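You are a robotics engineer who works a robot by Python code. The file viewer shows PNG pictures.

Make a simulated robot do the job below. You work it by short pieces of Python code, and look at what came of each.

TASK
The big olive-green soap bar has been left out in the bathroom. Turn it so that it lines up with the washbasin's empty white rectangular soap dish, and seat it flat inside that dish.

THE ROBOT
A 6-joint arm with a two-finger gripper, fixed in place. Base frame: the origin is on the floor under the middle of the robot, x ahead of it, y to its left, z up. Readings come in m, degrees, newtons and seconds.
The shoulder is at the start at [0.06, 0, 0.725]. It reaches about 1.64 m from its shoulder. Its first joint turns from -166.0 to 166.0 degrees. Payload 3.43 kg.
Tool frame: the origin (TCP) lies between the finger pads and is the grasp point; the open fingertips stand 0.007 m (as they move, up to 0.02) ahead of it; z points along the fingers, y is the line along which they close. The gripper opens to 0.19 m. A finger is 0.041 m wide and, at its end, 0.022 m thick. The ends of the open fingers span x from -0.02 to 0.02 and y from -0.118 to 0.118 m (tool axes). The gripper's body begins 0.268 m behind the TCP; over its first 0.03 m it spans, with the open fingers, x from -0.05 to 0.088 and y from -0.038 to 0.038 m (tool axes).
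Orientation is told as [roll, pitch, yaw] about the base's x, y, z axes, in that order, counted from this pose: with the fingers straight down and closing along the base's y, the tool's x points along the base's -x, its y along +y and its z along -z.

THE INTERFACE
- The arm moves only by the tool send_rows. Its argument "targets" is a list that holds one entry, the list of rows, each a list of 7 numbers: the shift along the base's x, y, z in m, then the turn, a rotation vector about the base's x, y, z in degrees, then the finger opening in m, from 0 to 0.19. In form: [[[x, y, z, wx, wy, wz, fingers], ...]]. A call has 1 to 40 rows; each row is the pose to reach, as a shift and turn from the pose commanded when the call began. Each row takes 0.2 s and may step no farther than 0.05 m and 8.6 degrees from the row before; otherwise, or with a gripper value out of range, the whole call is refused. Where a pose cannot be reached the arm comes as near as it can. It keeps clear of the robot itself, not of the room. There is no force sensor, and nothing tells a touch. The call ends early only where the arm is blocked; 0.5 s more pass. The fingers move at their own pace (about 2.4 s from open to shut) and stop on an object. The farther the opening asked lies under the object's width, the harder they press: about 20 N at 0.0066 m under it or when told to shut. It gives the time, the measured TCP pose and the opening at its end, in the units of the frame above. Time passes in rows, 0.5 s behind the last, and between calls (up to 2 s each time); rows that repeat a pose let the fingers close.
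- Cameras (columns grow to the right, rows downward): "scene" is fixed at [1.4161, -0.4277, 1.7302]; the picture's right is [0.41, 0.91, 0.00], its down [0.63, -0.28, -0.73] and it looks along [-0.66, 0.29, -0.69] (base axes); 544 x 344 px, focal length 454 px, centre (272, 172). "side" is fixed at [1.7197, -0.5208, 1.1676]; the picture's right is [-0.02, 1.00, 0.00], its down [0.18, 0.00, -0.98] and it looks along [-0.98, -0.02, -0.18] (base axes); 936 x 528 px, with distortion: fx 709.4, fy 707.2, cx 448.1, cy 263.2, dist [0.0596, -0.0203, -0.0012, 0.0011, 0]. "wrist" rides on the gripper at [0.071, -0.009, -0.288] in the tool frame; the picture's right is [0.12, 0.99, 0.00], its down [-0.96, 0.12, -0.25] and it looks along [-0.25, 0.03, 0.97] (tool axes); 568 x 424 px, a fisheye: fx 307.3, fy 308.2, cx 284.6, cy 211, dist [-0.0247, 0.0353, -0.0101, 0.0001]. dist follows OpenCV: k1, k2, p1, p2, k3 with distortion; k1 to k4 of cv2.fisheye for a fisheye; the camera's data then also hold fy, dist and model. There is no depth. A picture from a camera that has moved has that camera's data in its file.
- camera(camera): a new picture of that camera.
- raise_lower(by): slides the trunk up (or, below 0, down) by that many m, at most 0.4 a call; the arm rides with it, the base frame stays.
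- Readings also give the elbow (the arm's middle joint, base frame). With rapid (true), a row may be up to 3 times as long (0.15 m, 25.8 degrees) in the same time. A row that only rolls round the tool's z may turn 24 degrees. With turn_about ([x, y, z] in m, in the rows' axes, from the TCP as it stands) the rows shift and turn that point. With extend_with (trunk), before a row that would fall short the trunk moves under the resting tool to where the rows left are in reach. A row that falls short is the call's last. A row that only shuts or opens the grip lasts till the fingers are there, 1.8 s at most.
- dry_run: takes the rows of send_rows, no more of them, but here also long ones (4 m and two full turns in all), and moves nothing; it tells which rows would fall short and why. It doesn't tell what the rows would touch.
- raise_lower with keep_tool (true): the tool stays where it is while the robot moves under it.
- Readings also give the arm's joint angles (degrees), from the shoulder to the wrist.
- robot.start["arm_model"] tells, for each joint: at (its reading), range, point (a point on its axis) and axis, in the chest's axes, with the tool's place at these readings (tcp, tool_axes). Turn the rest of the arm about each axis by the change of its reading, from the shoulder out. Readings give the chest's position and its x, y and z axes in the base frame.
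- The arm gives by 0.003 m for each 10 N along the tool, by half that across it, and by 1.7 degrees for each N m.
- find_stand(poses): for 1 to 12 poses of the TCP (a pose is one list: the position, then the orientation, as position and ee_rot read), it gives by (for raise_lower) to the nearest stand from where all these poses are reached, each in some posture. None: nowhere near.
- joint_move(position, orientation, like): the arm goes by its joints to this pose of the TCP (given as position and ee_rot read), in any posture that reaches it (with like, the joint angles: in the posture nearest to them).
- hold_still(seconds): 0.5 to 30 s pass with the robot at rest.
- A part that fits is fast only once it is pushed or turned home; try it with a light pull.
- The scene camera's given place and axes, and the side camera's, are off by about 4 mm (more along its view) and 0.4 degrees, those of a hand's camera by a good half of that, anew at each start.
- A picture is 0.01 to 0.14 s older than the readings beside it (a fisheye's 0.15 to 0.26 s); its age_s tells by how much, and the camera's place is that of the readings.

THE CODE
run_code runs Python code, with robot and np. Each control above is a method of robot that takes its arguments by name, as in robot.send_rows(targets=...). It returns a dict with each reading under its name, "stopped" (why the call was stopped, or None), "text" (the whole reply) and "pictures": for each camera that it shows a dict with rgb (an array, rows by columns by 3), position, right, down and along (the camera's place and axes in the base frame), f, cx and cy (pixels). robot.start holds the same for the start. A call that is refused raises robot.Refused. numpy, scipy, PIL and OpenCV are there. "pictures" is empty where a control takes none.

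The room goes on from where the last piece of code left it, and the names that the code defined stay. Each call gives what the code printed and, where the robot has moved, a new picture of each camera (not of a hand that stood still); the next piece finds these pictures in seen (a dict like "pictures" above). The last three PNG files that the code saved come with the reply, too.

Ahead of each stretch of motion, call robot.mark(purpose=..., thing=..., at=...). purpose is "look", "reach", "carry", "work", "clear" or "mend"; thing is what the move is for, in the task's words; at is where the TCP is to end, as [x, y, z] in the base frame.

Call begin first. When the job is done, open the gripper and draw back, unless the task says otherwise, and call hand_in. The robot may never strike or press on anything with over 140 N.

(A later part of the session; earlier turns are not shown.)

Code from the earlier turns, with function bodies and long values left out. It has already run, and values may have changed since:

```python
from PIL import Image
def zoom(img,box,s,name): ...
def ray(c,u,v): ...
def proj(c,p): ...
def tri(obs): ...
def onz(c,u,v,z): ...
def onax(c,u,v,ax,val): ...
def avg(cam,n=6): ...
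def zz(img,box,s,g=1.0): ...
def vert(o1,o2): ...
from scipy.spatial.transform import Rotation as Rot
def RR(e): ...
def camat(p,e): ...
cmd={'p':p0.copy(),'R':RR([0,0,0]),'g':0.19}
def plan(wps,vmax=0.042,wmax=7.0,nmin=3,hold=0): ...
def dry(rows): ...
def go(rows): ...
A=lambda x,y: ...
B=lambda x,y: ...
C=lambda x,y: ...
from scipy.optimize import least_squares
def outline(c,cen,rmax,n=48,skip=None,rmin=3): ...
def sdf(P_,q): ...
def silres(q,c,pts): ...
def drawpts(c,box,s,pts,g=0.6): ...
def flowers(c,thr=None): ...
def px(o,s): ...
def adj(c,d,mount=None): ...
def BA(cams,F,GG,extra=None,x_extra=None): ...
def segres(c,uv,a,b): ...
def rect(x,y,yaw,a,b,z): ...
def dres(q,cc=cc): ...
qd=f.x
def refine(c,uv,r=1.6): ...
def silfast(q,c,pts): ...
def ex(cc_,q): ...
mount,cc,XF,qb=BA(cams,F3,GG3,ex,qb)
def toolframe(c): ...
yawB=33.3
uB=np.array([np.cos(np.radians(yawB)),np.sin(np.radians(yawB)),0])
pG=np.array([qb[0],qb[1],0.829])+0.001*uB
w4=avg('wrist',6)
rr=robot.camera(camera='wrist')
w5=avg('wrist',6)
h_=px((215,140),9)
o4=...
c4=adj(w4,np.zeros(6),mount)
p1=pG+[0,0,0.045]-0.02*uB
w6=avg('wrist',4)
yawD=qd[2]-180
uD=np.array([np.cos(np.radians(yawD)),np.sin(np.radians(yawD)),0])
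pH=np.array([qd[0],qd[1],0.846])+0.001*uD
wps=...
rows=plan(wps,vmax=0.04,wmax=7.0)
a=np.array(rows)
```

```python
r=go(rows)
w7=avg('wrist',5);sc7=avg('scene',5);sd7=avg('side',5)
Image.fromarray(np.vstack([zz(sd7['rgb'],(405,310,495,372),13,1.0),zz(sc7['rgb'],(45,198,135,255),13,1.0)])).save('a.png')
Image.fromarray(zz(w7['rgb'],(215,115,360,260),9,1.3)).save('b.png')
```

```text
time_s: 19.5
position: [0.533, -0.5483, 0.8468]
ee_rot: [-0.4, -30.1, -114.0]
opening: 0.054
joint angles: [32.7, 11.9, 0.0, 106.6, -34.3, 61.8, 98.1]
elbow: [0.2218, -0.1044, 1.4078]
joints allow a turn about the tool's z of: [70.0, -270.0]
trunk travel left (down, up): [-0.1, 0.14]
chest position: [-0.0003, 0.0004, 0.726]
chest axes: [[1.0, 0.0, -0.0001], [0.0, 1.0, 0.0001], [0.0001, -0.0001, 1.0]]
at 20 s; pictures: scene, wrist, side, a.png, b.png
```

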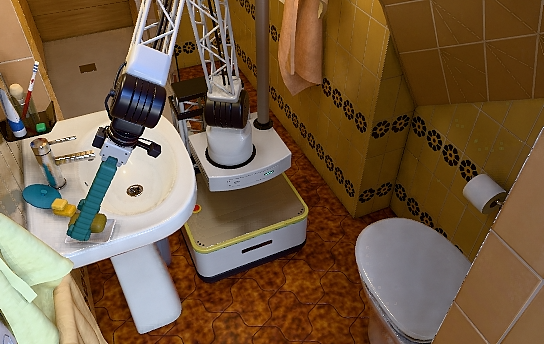

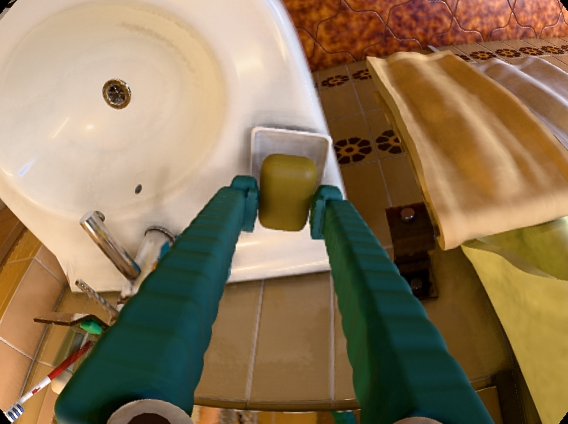

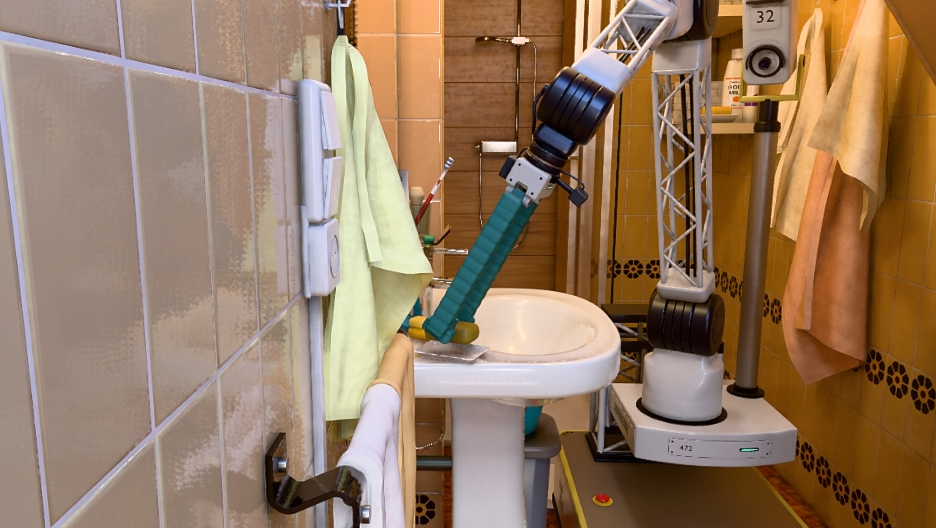

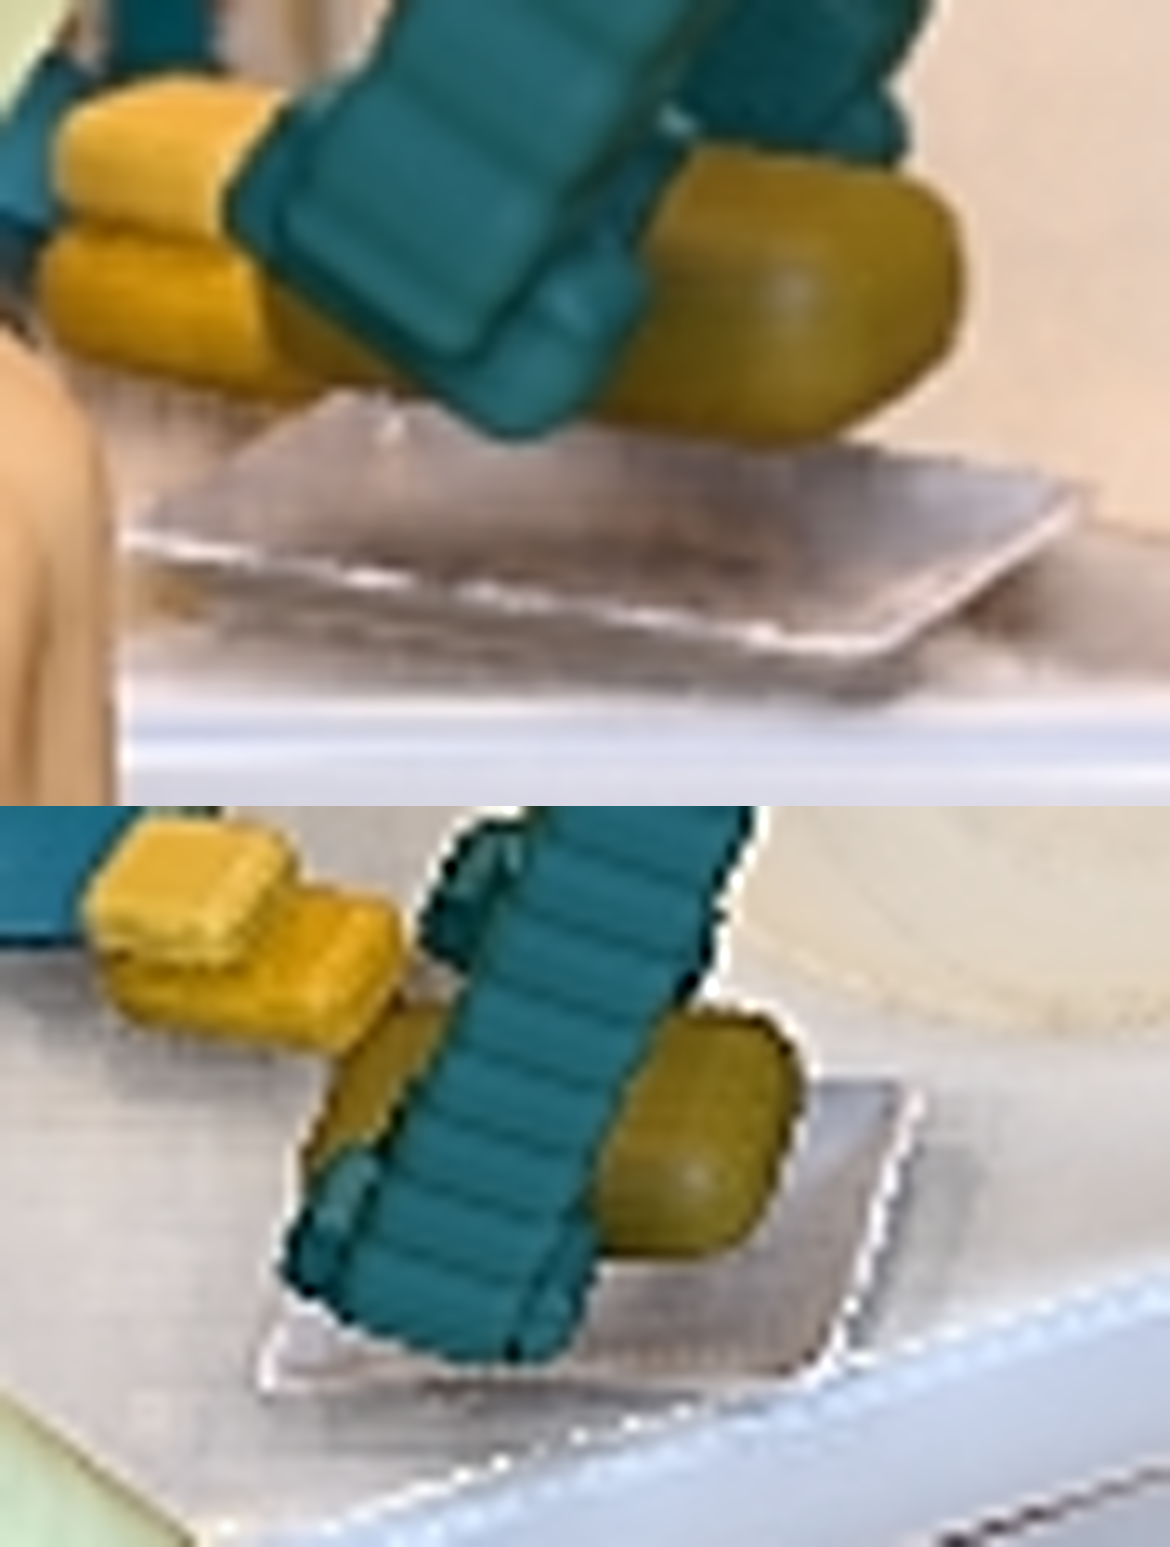

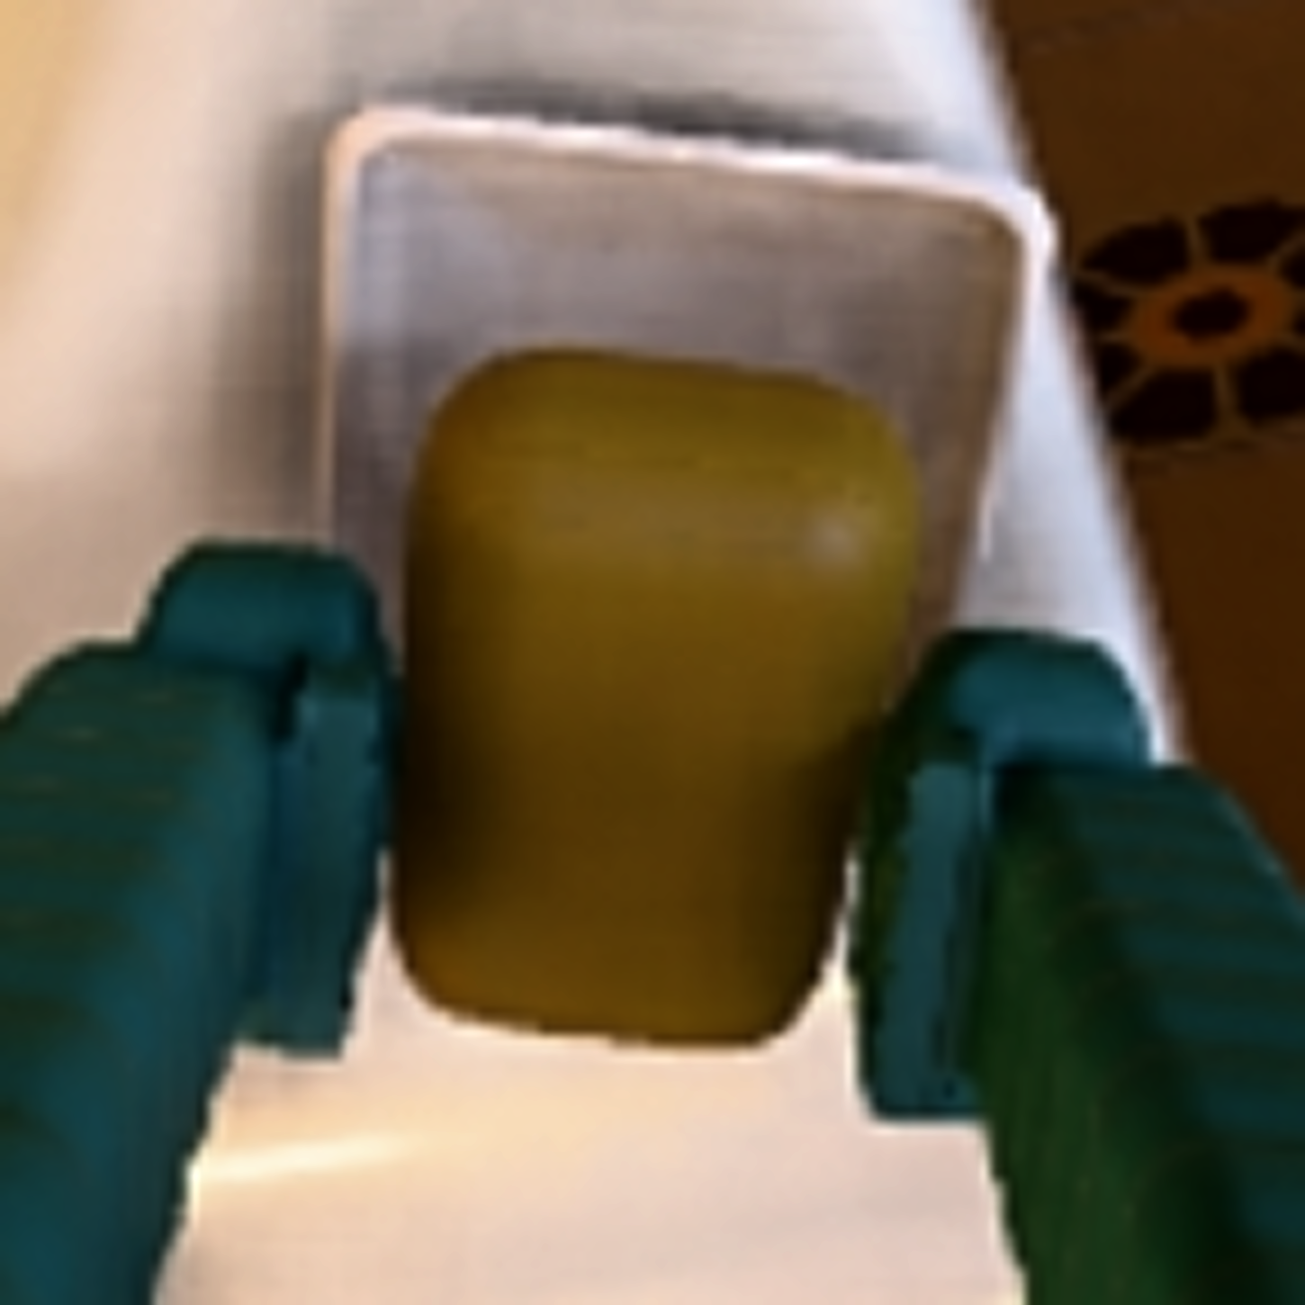

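```python
i_=px((215,115),9);j_=px((405,310),13);k0=px((45,198),13);k_=lambda x,y:k0(x,y-806)
o7=np.array([i_(*q) for q in[(500,353),(560,345),(650,351),(740,364),(820,378),(875,405),(908,455),(921,515),(913,600),(895,680),(846,860),(838,930),(815,995),(780,1040),(720,1048),(620,1040),(520,1028),(440,1008),(405,975),(390,910),(402,620),(408,520),(422,440),(452,388)]])
os_=np.array([j_(*q) for q in[(720,148),(800,157),(880,170),(930,192),(958,235),(967,285),(955,335),(915,380),(860,425),(810,446),(760,448),(690,440),(610,426),(370,393),(310,380),(275,345)]])
oc=np.array([k_(*q) for q in[(720,1008),(765,1012),(795,1040),(806,1085),(790,1150),(765,1210),(735,1245),(690,1258),(620,1256),(310,1150),(328,1095),(355,1045),(390,1008),(425,1002)]])
rim7=[('w7',1,[i_(420,108),i_(700,138),i_(980,180)]),('w7',0,[i_(324,200),i_(322,350),i_(320,500)]),('w7',2,[i_(1040,300),i_(995,520),i_(965,610)])]
c7=adj(w7,np.zeros(6),mount)
def res7(x):
    q=x[:8];d=x[8:17];cw=adj(c7,x[17:23]);cs_=adj(cc['sc'],x[23:29]);cd_=adj(cc['sd'],x[29:35]);cr=adj(cc['wr'],x[35:41])
    C_={'sc':cs_,'sd':cd_,'wr':cr,'w7':cw};R1=rect(*d[:3],d[3],d[4],d[5])
    r=[silfast(q,cw,o7)/0.4,silfast(q,cd_,os_)*709/307/0.5,silfast(q,cs_,oc)*454/307/0.5,dres(d,C_)/0.4,
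       [segres(cw,uv,R1[k],R1[(k+1)%4])/0.5 for n,k,U in rim7 for uv in U],
       x[17:20]/0.001,x[20:23]/0.2,x[23:26]/0.002,x[26:29]/0.1,x[29:32]/0.002,x[32:35]/0.1,x[35:38]/0.001,x[38:41]/0.12]
    return np.concatenate(r)
x0=np.r_[[0.5335,-0.548,0.828,65.8],qb[4:8],qd,np.zeros(24)]
f=least_squares(res7,x0,loss='soft_l1',f_scale=1.5,x_scale='jac',max_nfev=60);x=f.x
print('bar',x[:8],'\ndish',x[8:17],'\n',x[17:].reshape(-1,6),np.sqrt((f.fun**2).mean()))
q7=x[:8];d7=x[8:17];u=np.array([np.cos(np.radians(d7[2])),np.sin(np.radians(d7[2]))]);v=np.array([-u[1],u[0]])
print('bar-dish along,lat',(q7[:2]-d7[:2])@u,(q7[:2]-d7[:2])@v,'yaw',q7[3]-d7[2],'bottom',q7[2]-q7[6],'over floor',q7[2]-q7[6]-d7[8],'over rim',q7[2]-q7[6]-d7[5])
cd_=adj(cc['sd'],x[29:35]);cs_=adj(cc['sc'],x[23:29])
# lowest point of the near finger
o,d=ray(cd_,*j_(520,440))
for lat in(-0.03,-0.036,-0.042):
    t=(lat-(o[:2]-q7[:2])@v)/(d[:2]@v);p=o+t*d;print(lat,p,(p[:2]-q7[:2])@u,p[2]-(q7[2]-q7[6]))
print(silfast(q7,cd_,os_).round(2),silfast(q7,cs_,oc).round(2))
```

```text
bar [ 0.5353 -0.5465  0.8293 65.6475  0.0443  0.0265  0.0155  0.0137] 
dish [ 0.5338 -0.5474 65.7363  0.0567  0.0403  0.796   0.0353  0.0182  0.7878] 
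 [[ 0.      0.      0.0001 -0.0072 -0.012  -0.0091]
 [ 0.0002  0.0008  0.0005 -0.0412  0.0279 -0.027 ]
 [-0.0002  0.0004  0.0001 -0.0528 -0.0082 -0.0188]
 [ 0.0001  0.0001 -0.0004 -0.0153  0.02    0.001 ]] 0.5388892919710447
bar-dish along,lat 0.0014202201775462351 -0.0009728985950148873 yaw -0.08873435567632271 bottom 0.8138033021264708 over floor 0.02596427442117155 over rim 0.017794561387409424
-0.03 [ 0.5631 -0.558   0.8155] 0.0010096242943975185 0.0017344693205287864
-0.036 [ 0.5698 -0.5578  0.8176] 0.003939327741636883 0.0037614514454438197
-0.042 [ 0.5764 -0.5575  0.8196] 0.00686903118887625 0.005788433570359075
[ 0.    0.03 -0.07  0.   -0.04  0.05 -0.1  -0.16  0.11 -0.04 -0.03  0.02
 -0.07 -0.07  0.04  0.01] [-0.18 -0.    0.01 -0.05  0.1  -0.06  0.02  0.12  0.04 -0.08  0.15 -0.08
  0.09  0.03]
at 20 s; pictures: none, as the robot has not moved
```

```python
pS=cmd['p']+[-0.0014,-0.0008,-0.021]
rows=plan([(pS,[0,-30,yawD],0.04)],vmax=0.01);print(np.array(rows))
r=go(rows)
w8=avg('wrist',5);sc8=avg('scene',5);sd8=avg('side',5)
Image.fromarray(np.vstack([zz(sd8['rgb'],(405,310,495,372),13,1.0),zz(sc8['rgb'],(45,198,135,255),13,1.0)])).save('a.png')
Image.fromarray(zz(w8['rgb'],(215,115,360,260),9,1.3)).save('b.png')
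```

```text
[[-0.0001 -0.0001 -0.0016  0.      0.     -0.      0.04  ]
 [-0.0004 -0.0002 -0.0065  0.      0.     -0.      0.04  ]
 [-0.001  -0.0006 -0.0145  0.      0.     -0.      0.04  ]
 [-0.0013 -0.0007 -0.0194  0.      0.     -0.      0.04  ]
 [-0.0014 -0.0008 -0.021   0.      0.     -0.      0.04  ]]
time_s: 21.0
position: [0.5316, -0.5493, 0.8263]
ee_rot: [0.2, -29.9, -114.3]
opening: 0.054
joint angles: [33.0, 12.3, 0.0, 108.5, -35.1, 59.3, 99.6]
elbow: [0.2263, -0.1089, 1.4075]
joints allow a turn about the tool's z of: [70.0, -270.0]
trunk travel left (down, up): [-0.1, 0.14]
chest position: [-0.0003, 0.0004, 0.726]
chest axes: [[1.0, 0.0, -0.0001], [0.0, 1.0, 0.0001], [0.0001, -0.0001, 1.0]]
at 21 s; pictures: scene, wrist, side, a.png, b.png
```

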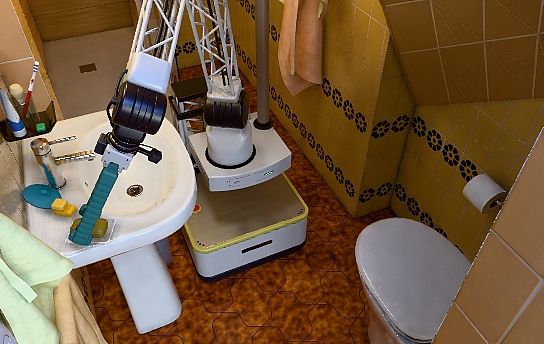

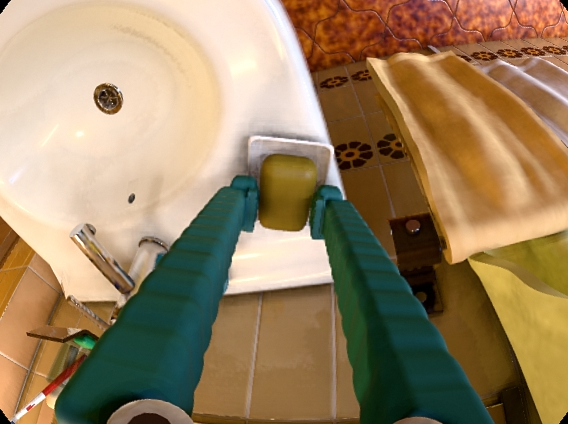

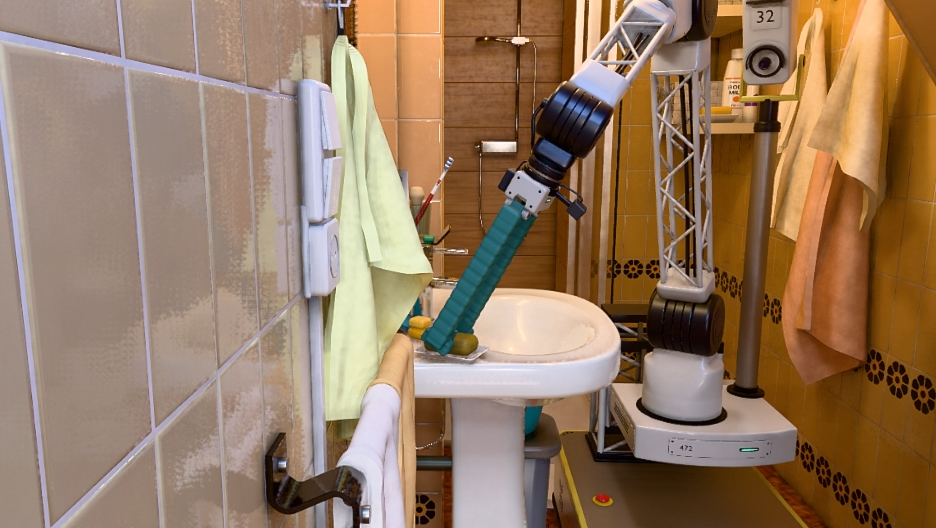

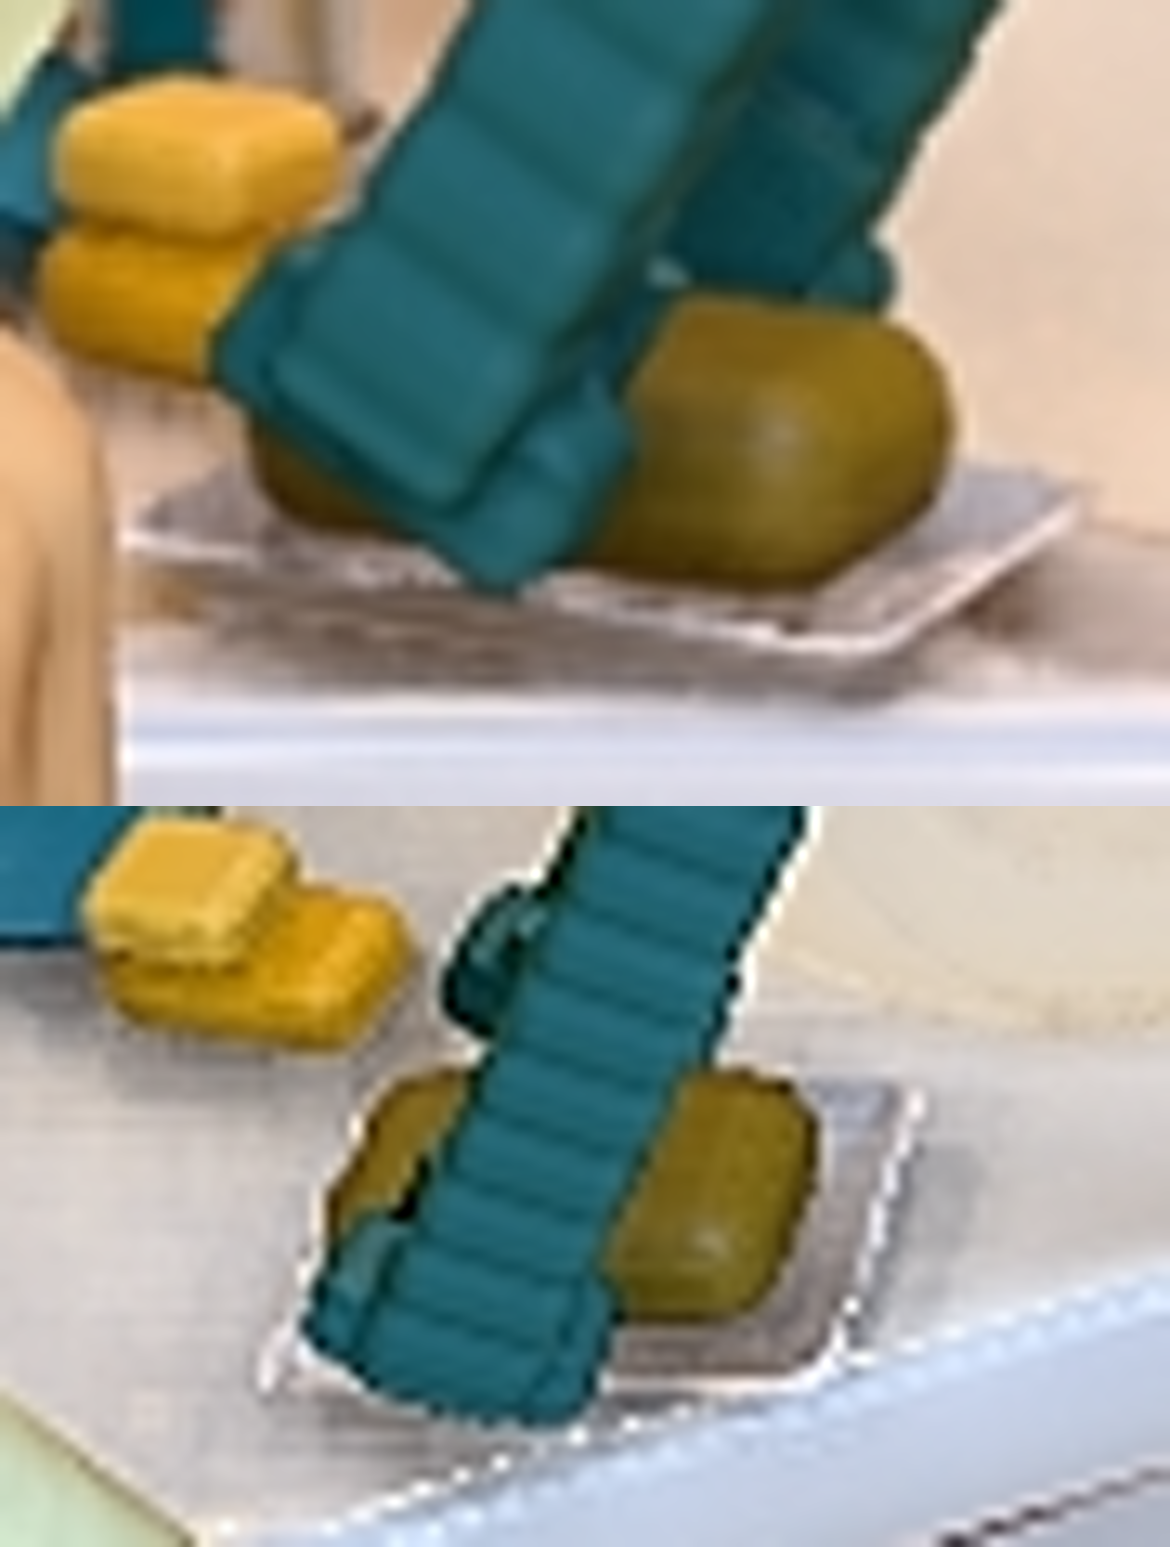

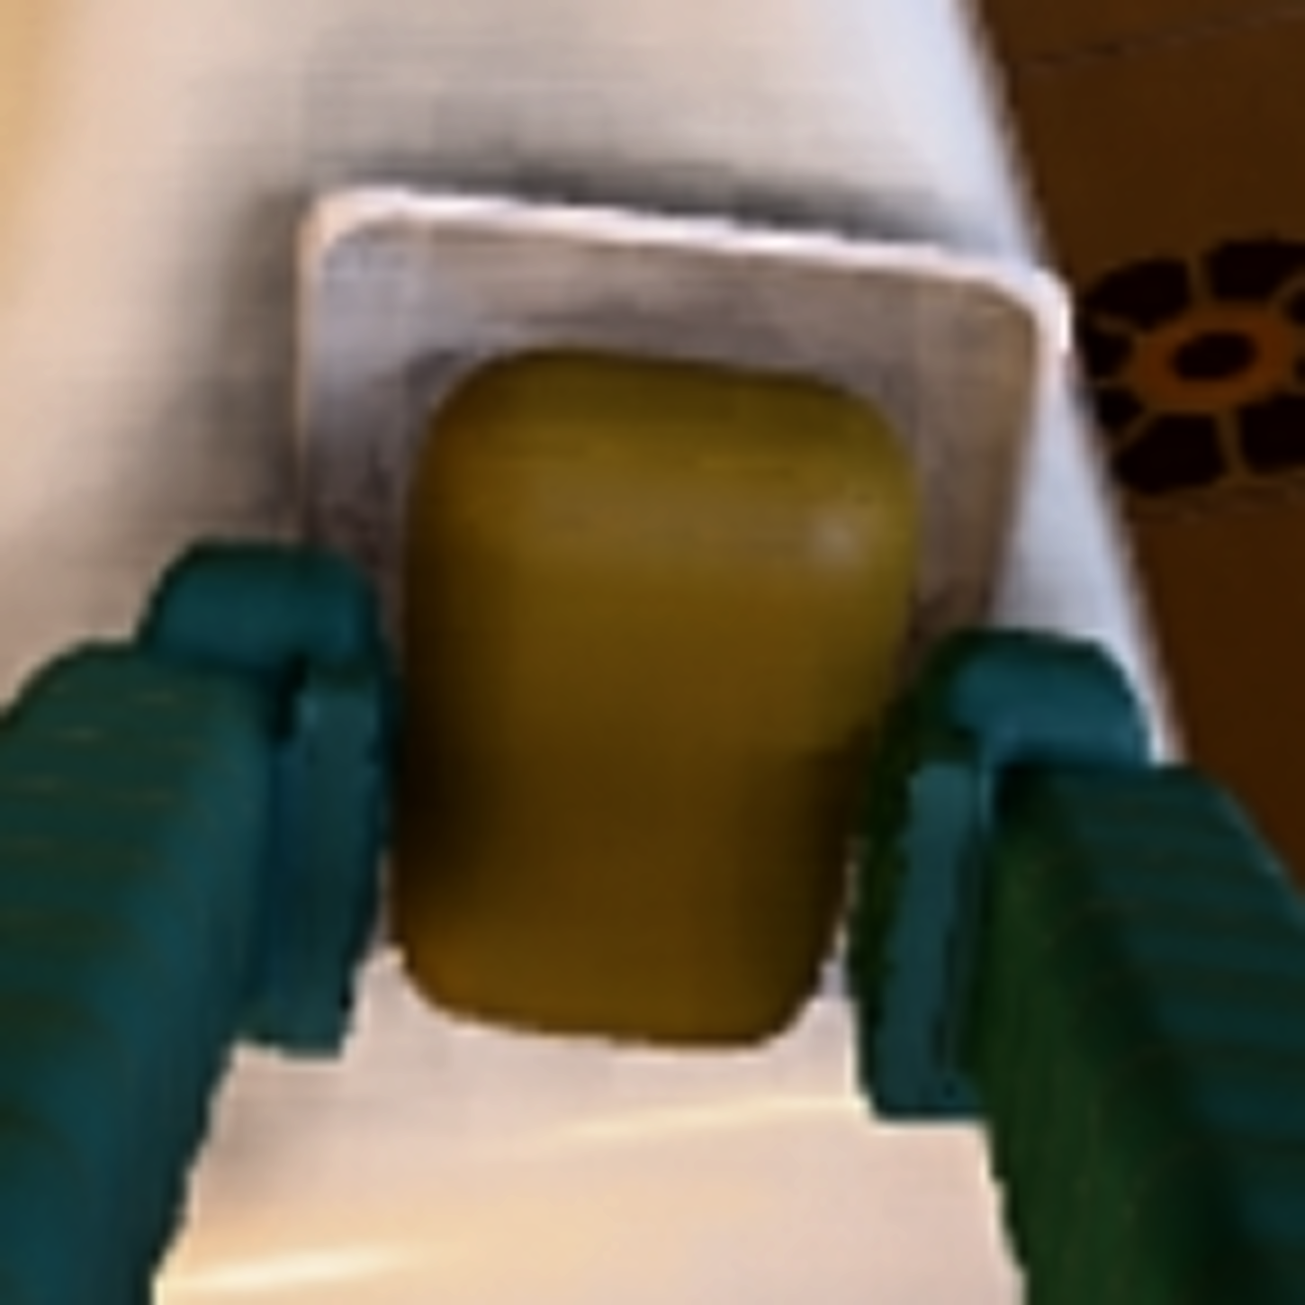

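```python
robot.mark(purpose="clear",thing="big olive-green soap bar",at=[0.575,-0.455,1.02])
r=go([[0,0,0,0,0,0,0.074]])
w9=avg('wrist',5);sc9=avg('scene',5);sd9=avg('side',5)
Image.fromarray(np.vstack([zz(sd9['rgb'],(405,310,495,372),13,1.0),zz(sc9['rgb'],(45,198,135,255),13,1.0)])).save('a.png')
Image.fromarray(zz(w9['rgb'],(215,115,360,260),9,1.3)).save('b.png')
```

```text
time_s: 21.7
position: [0.5317, -0.5495, 0.8263]
ee_rot: [0.2, -29.9, -114.3]
opening: 0.0737
joint angles: [33.0, 12.3, 0.0, 108.4, -35.1, 59.3, 99.6]
elbow: [0.2263, -0.1089, 1.4075]
joints allow a turn about the tool's z of: [70.0, -270.0]
trunk travel left (down, up): [-0.1, 0.14]
chest position: [-0.0004, 0.0004, 0.726]
chest axes: [[1.0, 0.0, -0.0001], [0.0, 1.0, 0.0001], [0.0001, -0.0001, 1.0]]
at 22 s; pictures: scene, wrist, side, a.png, b.png
```

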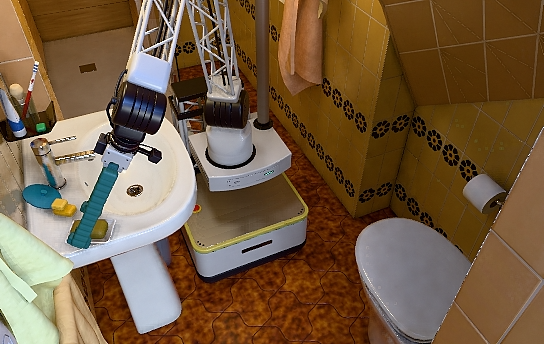

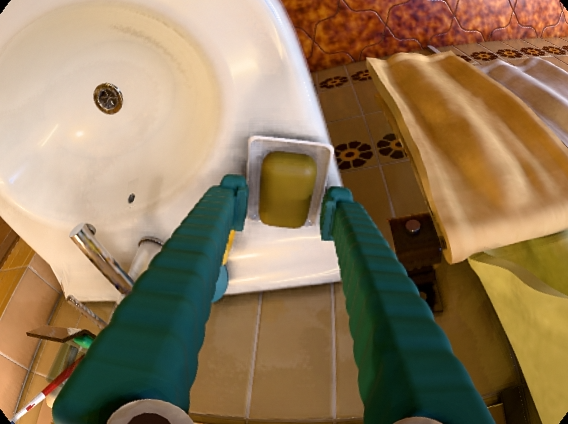

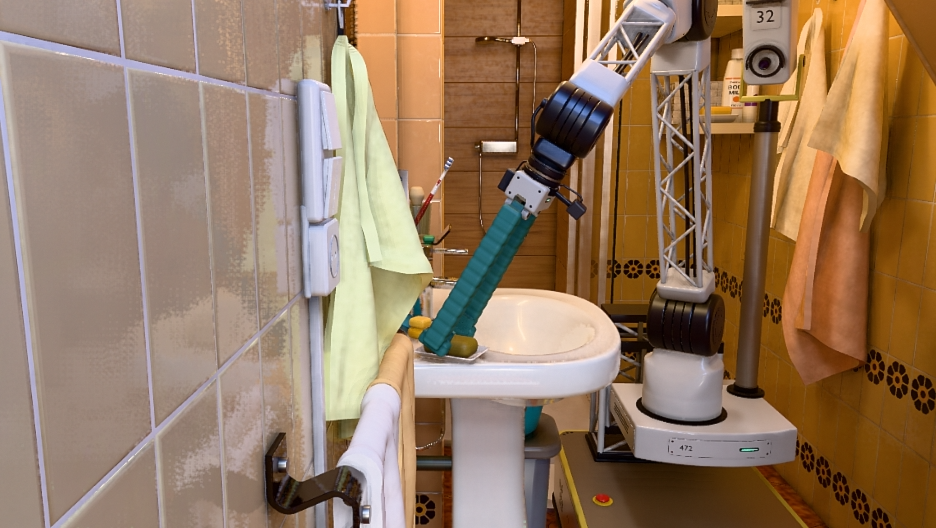

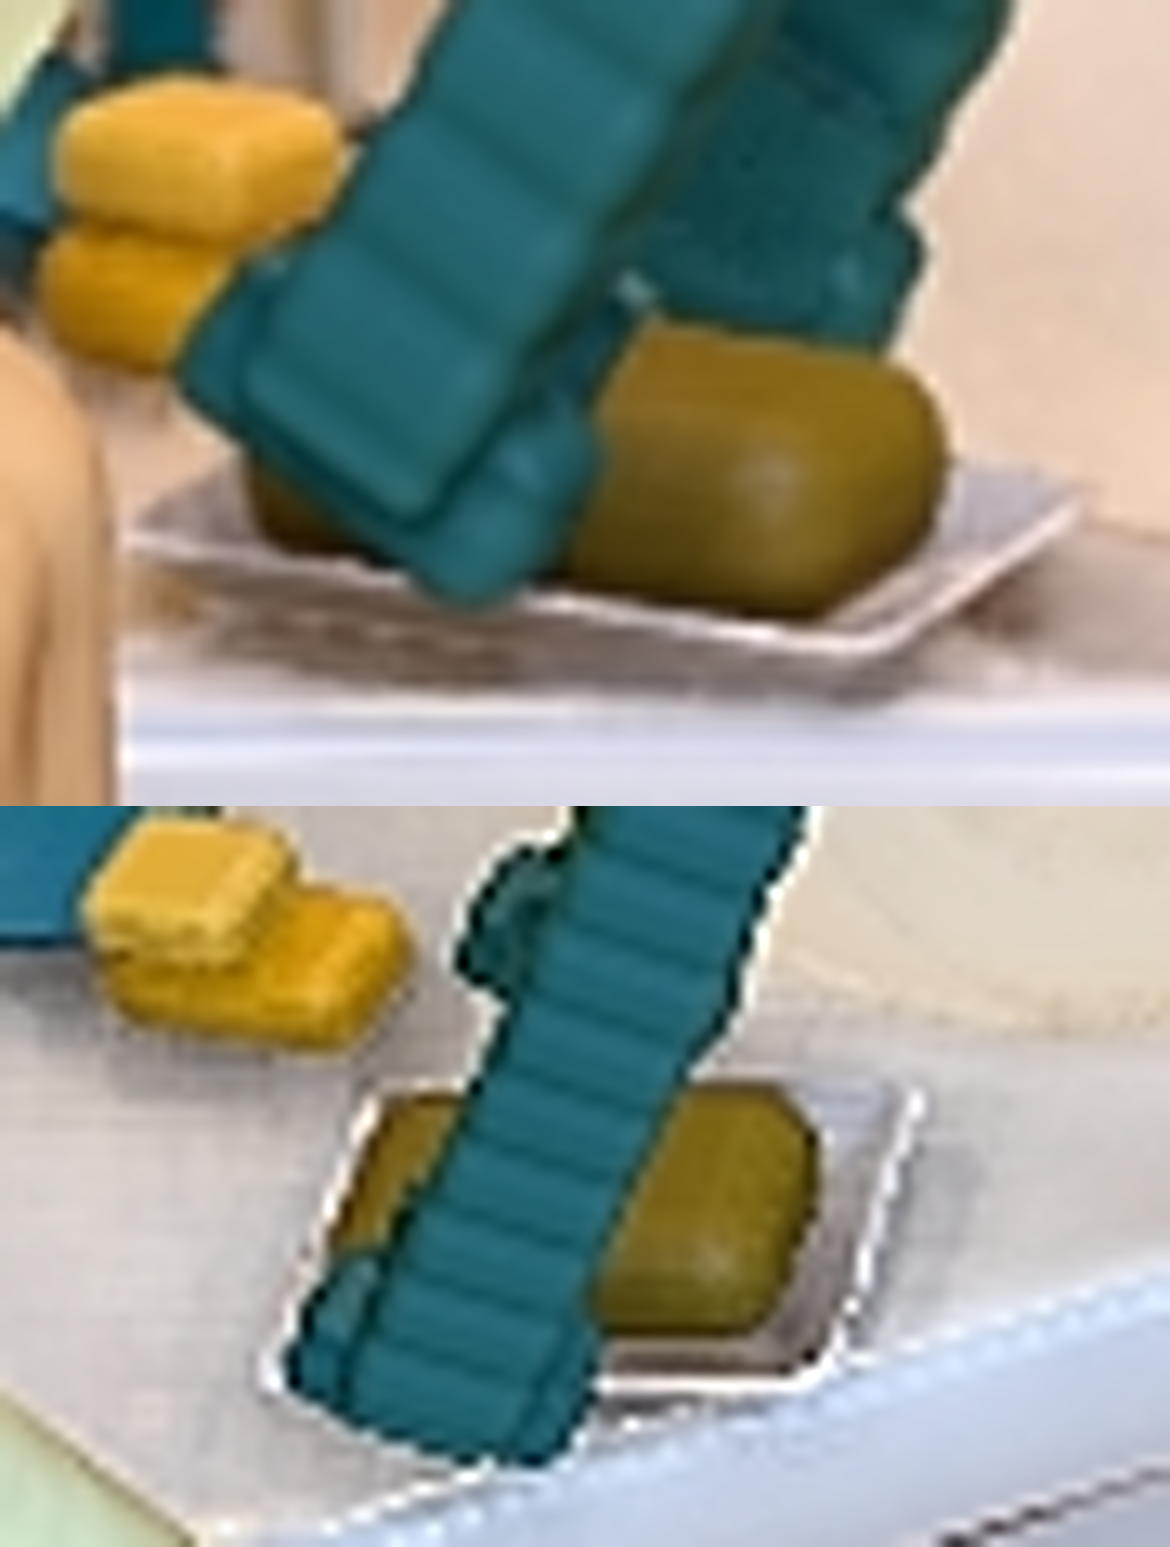

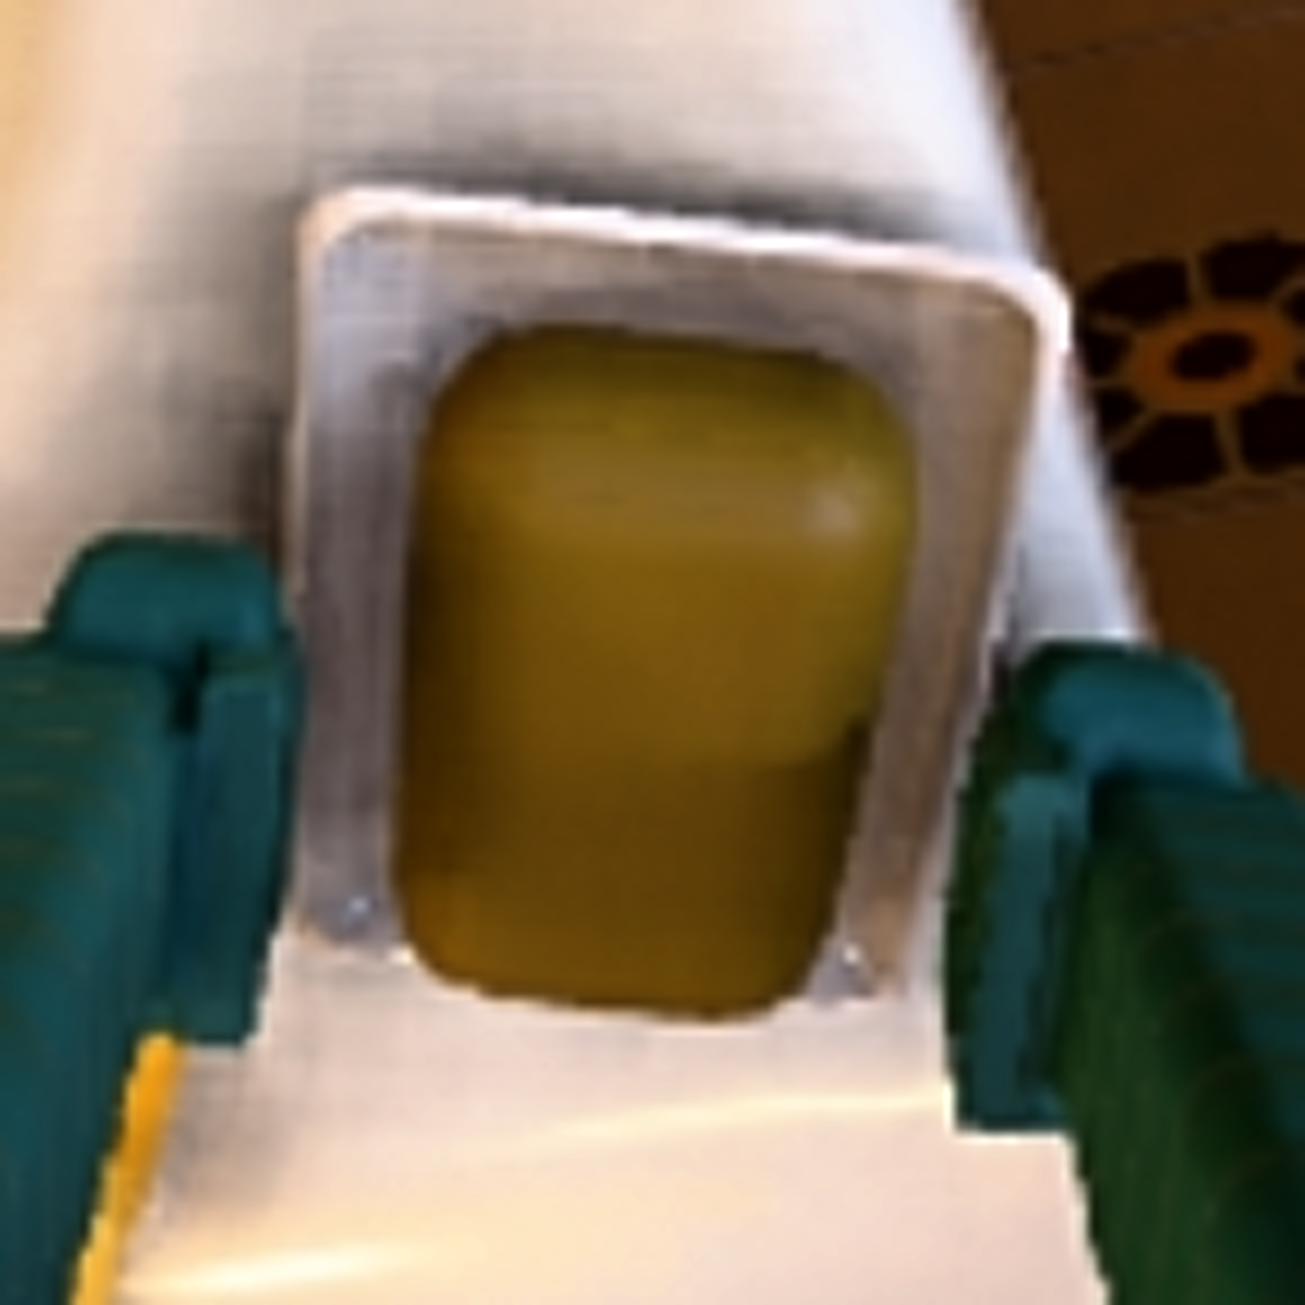

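```python
rows=plan([(cmd['p']+[0,0,0.04]-0.01*uD,[0,-30,yawD],0.076),([0.575,-0.455,1.02],[0,-30,yawD],0.11)],vmax=0.04)
for r_ in rows[:2]:r_[6]=0.074
for r_ in rows[2:]:r_[6]=0.11
dry(rows);r=go(rows)
wA=avg('wrist',5);scA=avg('scene',5);sdA=avg('side',5)
Image.fromarray(np.vstack([zz(sdA['rgb'],(405,310,495,372),13,1.0),zz(scA['rgb'],(45,198,135,255),13,1.0)])).save('a.png')
u0,v0=proj(wA,[0.534,-0.547,0.8]).astype(int);print(u0,v0)
Image.fromarray(zz(wA['rgb'],(u0-45,v0-45,u0+45,v0+45),12,1.3)).save('b.png')
```

```text
8 every row is in reach
time_s: 23.8
position: [0.5754, -0.4545, 1.0196]
ee_rot: [0.2, -30.1, -114.2]
opening: 0.1096
joint angles: [23.8, 7.7, 0.0, 92.1, -30.4, 81.5, 95.4]
elbow: [0.1898, -0.0559, 1.4201]
joints allow a turn about the tool's z of: [70.0, -260.0]
trunk travel left (down, up): [-0.1, 0.14]
chest position: [-0.0004, 0.0004, 0.726]
chest axes: [[1.0, 0.0, -0.0001], [0.0, 1.0, 0.0], [0.0001, 0.0, 1.0]]
285 162
at 24 s; pictures: scene, wrist, side, a.png, b.png
```

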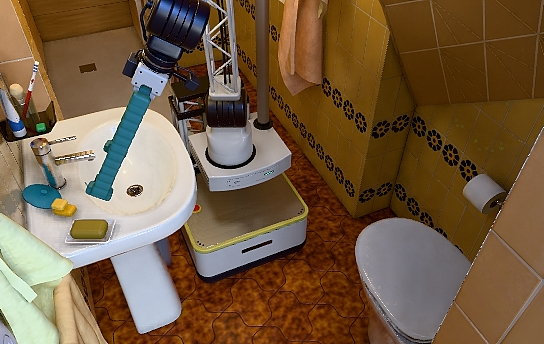

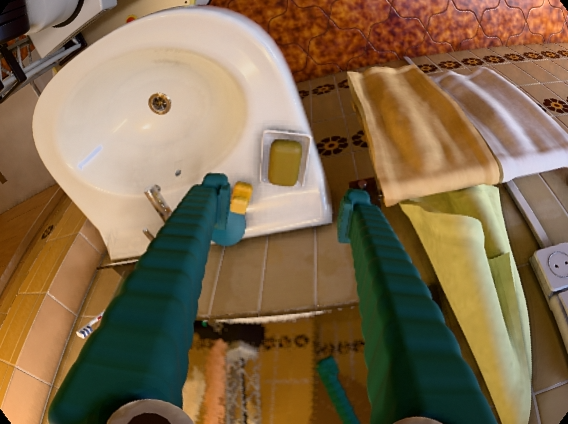

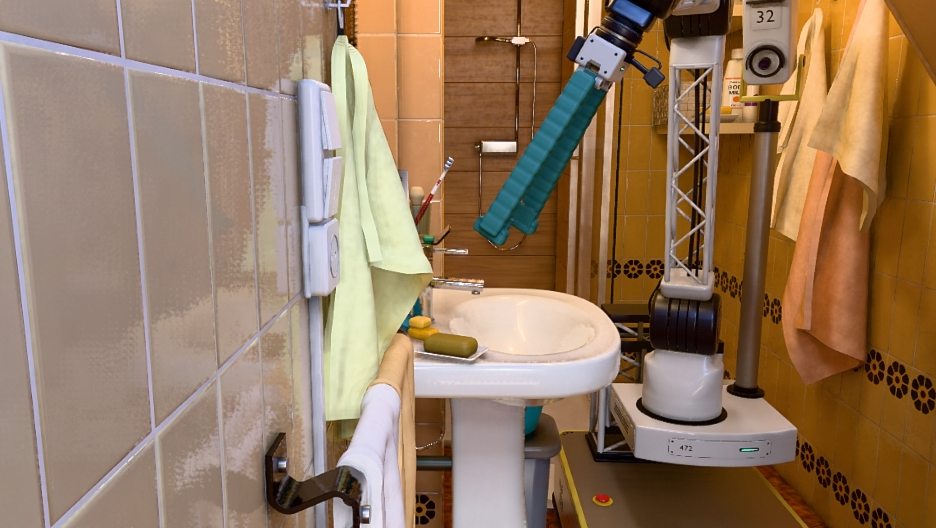

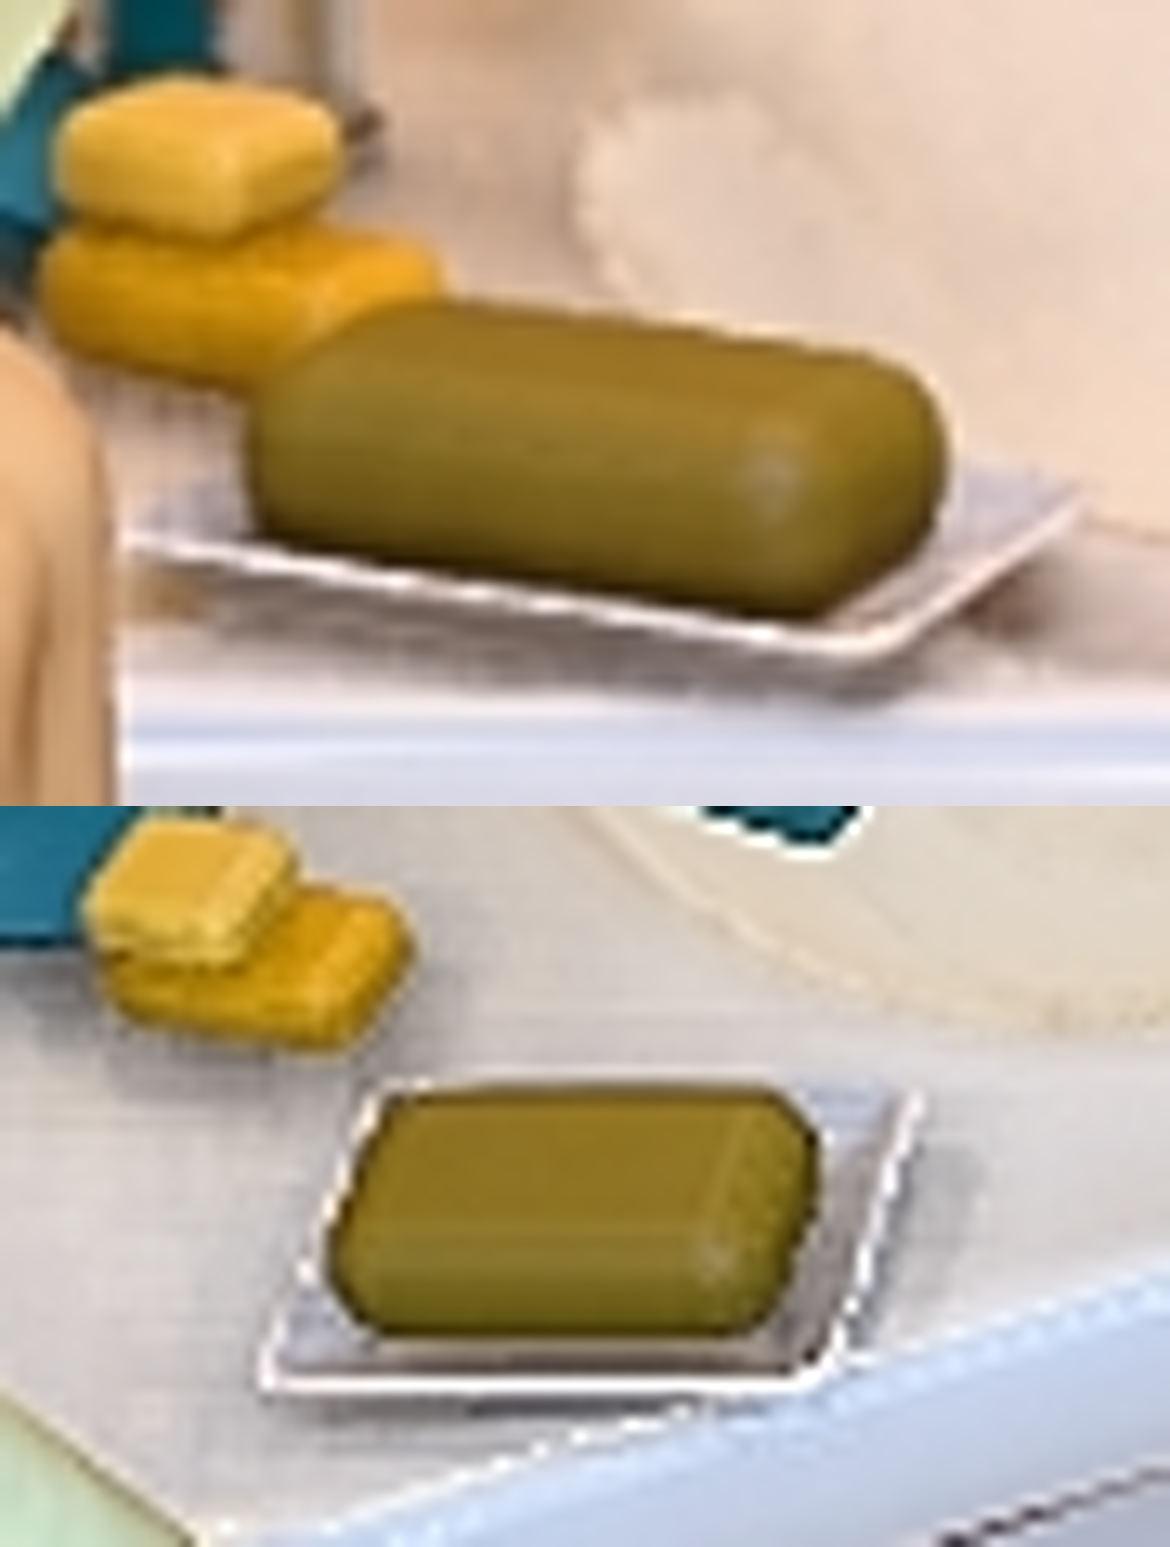

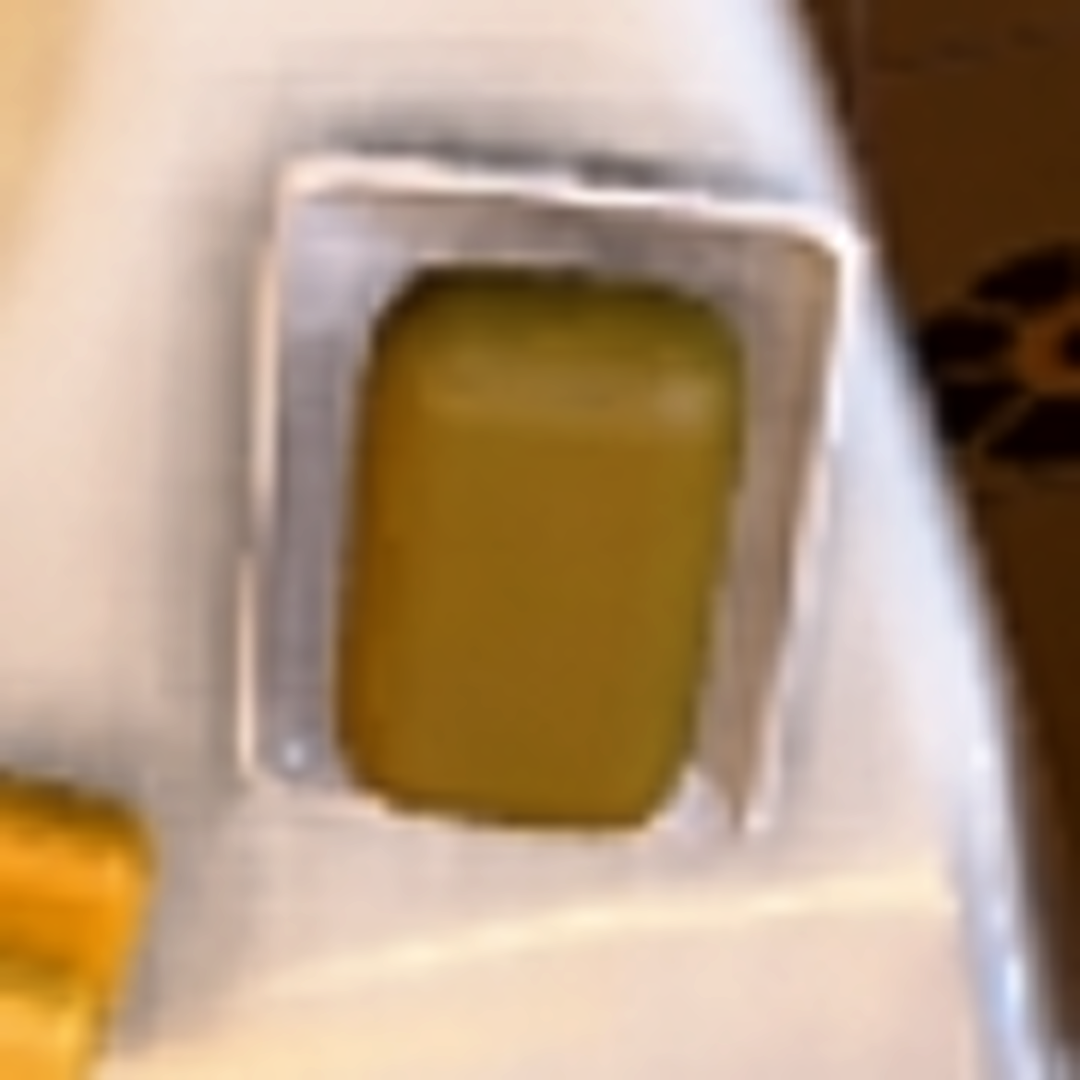

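```python
osA=np.array([j_(*q) for q in[(255,400),(300,355),(360,315),(420,297),(520,306),(650,323),(780,342),(870,357),(920,385),(945,430),(947,480),(925,525),(875,575),(825,608),(246,450),(255,510)]])
ocA=np.array([k_(*q) for q in[(500,1086),(620,1084),(750,1083),(795,1105),(820,1150),(812,1210),(785,1285),(755,1325),(690,1338),(540,1338),(400,1337),(345,1305),(326,1255),(345,1190),(378,1110)]])
cw9=adj(adj(w9,np.zeros(6),mount),np.zeros(6))
def tiltsil(q,c,pts):
    Rm=Rot.from_euler('xyz',[q[4],q[5],q[3]],degrees=True).as_matrix()
    R_=[ray(c,u,v) for u,v in pts];o=R_[0][0];d=np.array([x_[1] for x_ in R_]);t0=d@(q[:3]-o)
    t=t0[:,None]+np.linspace(-.06,.06,161);L=(o+t[...,None]*d[:,None,:]-q[:3])@Rm
    return sdf(L,np.r_[0,0,0,0,q7[4:8]]).min(1)*1000
f=least_squares(lambda q:np.r_[tiltsil(q,cd_,osA),tiltsil(q,cs_,ocA)],np.r_[d7[:2],0.803,65.7,0,0],x_scale=[.01,.01,.01,5,5,5]);q=f.x
print('offset mm',(q[:2]-d7[:2])*1000,'heading diff',q[3]-d7[2],'tilt',q[4:],'underside over floor mm',(q[2]-q7[6]-d7[8])*1000,'res mm',np.abs(f.fun).mean())
```

```text
offset mm [-0.3884 -1.9819] heading diff 0.06842972032734451 tilt [1.1436 0.0098] underside over floor mm 0.2094571860350447 res mm 0.45156549286626774
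at 24 s; pictures: none, as the robot has not moved
```

Request:
hand_in()

```text
Handed in.
```

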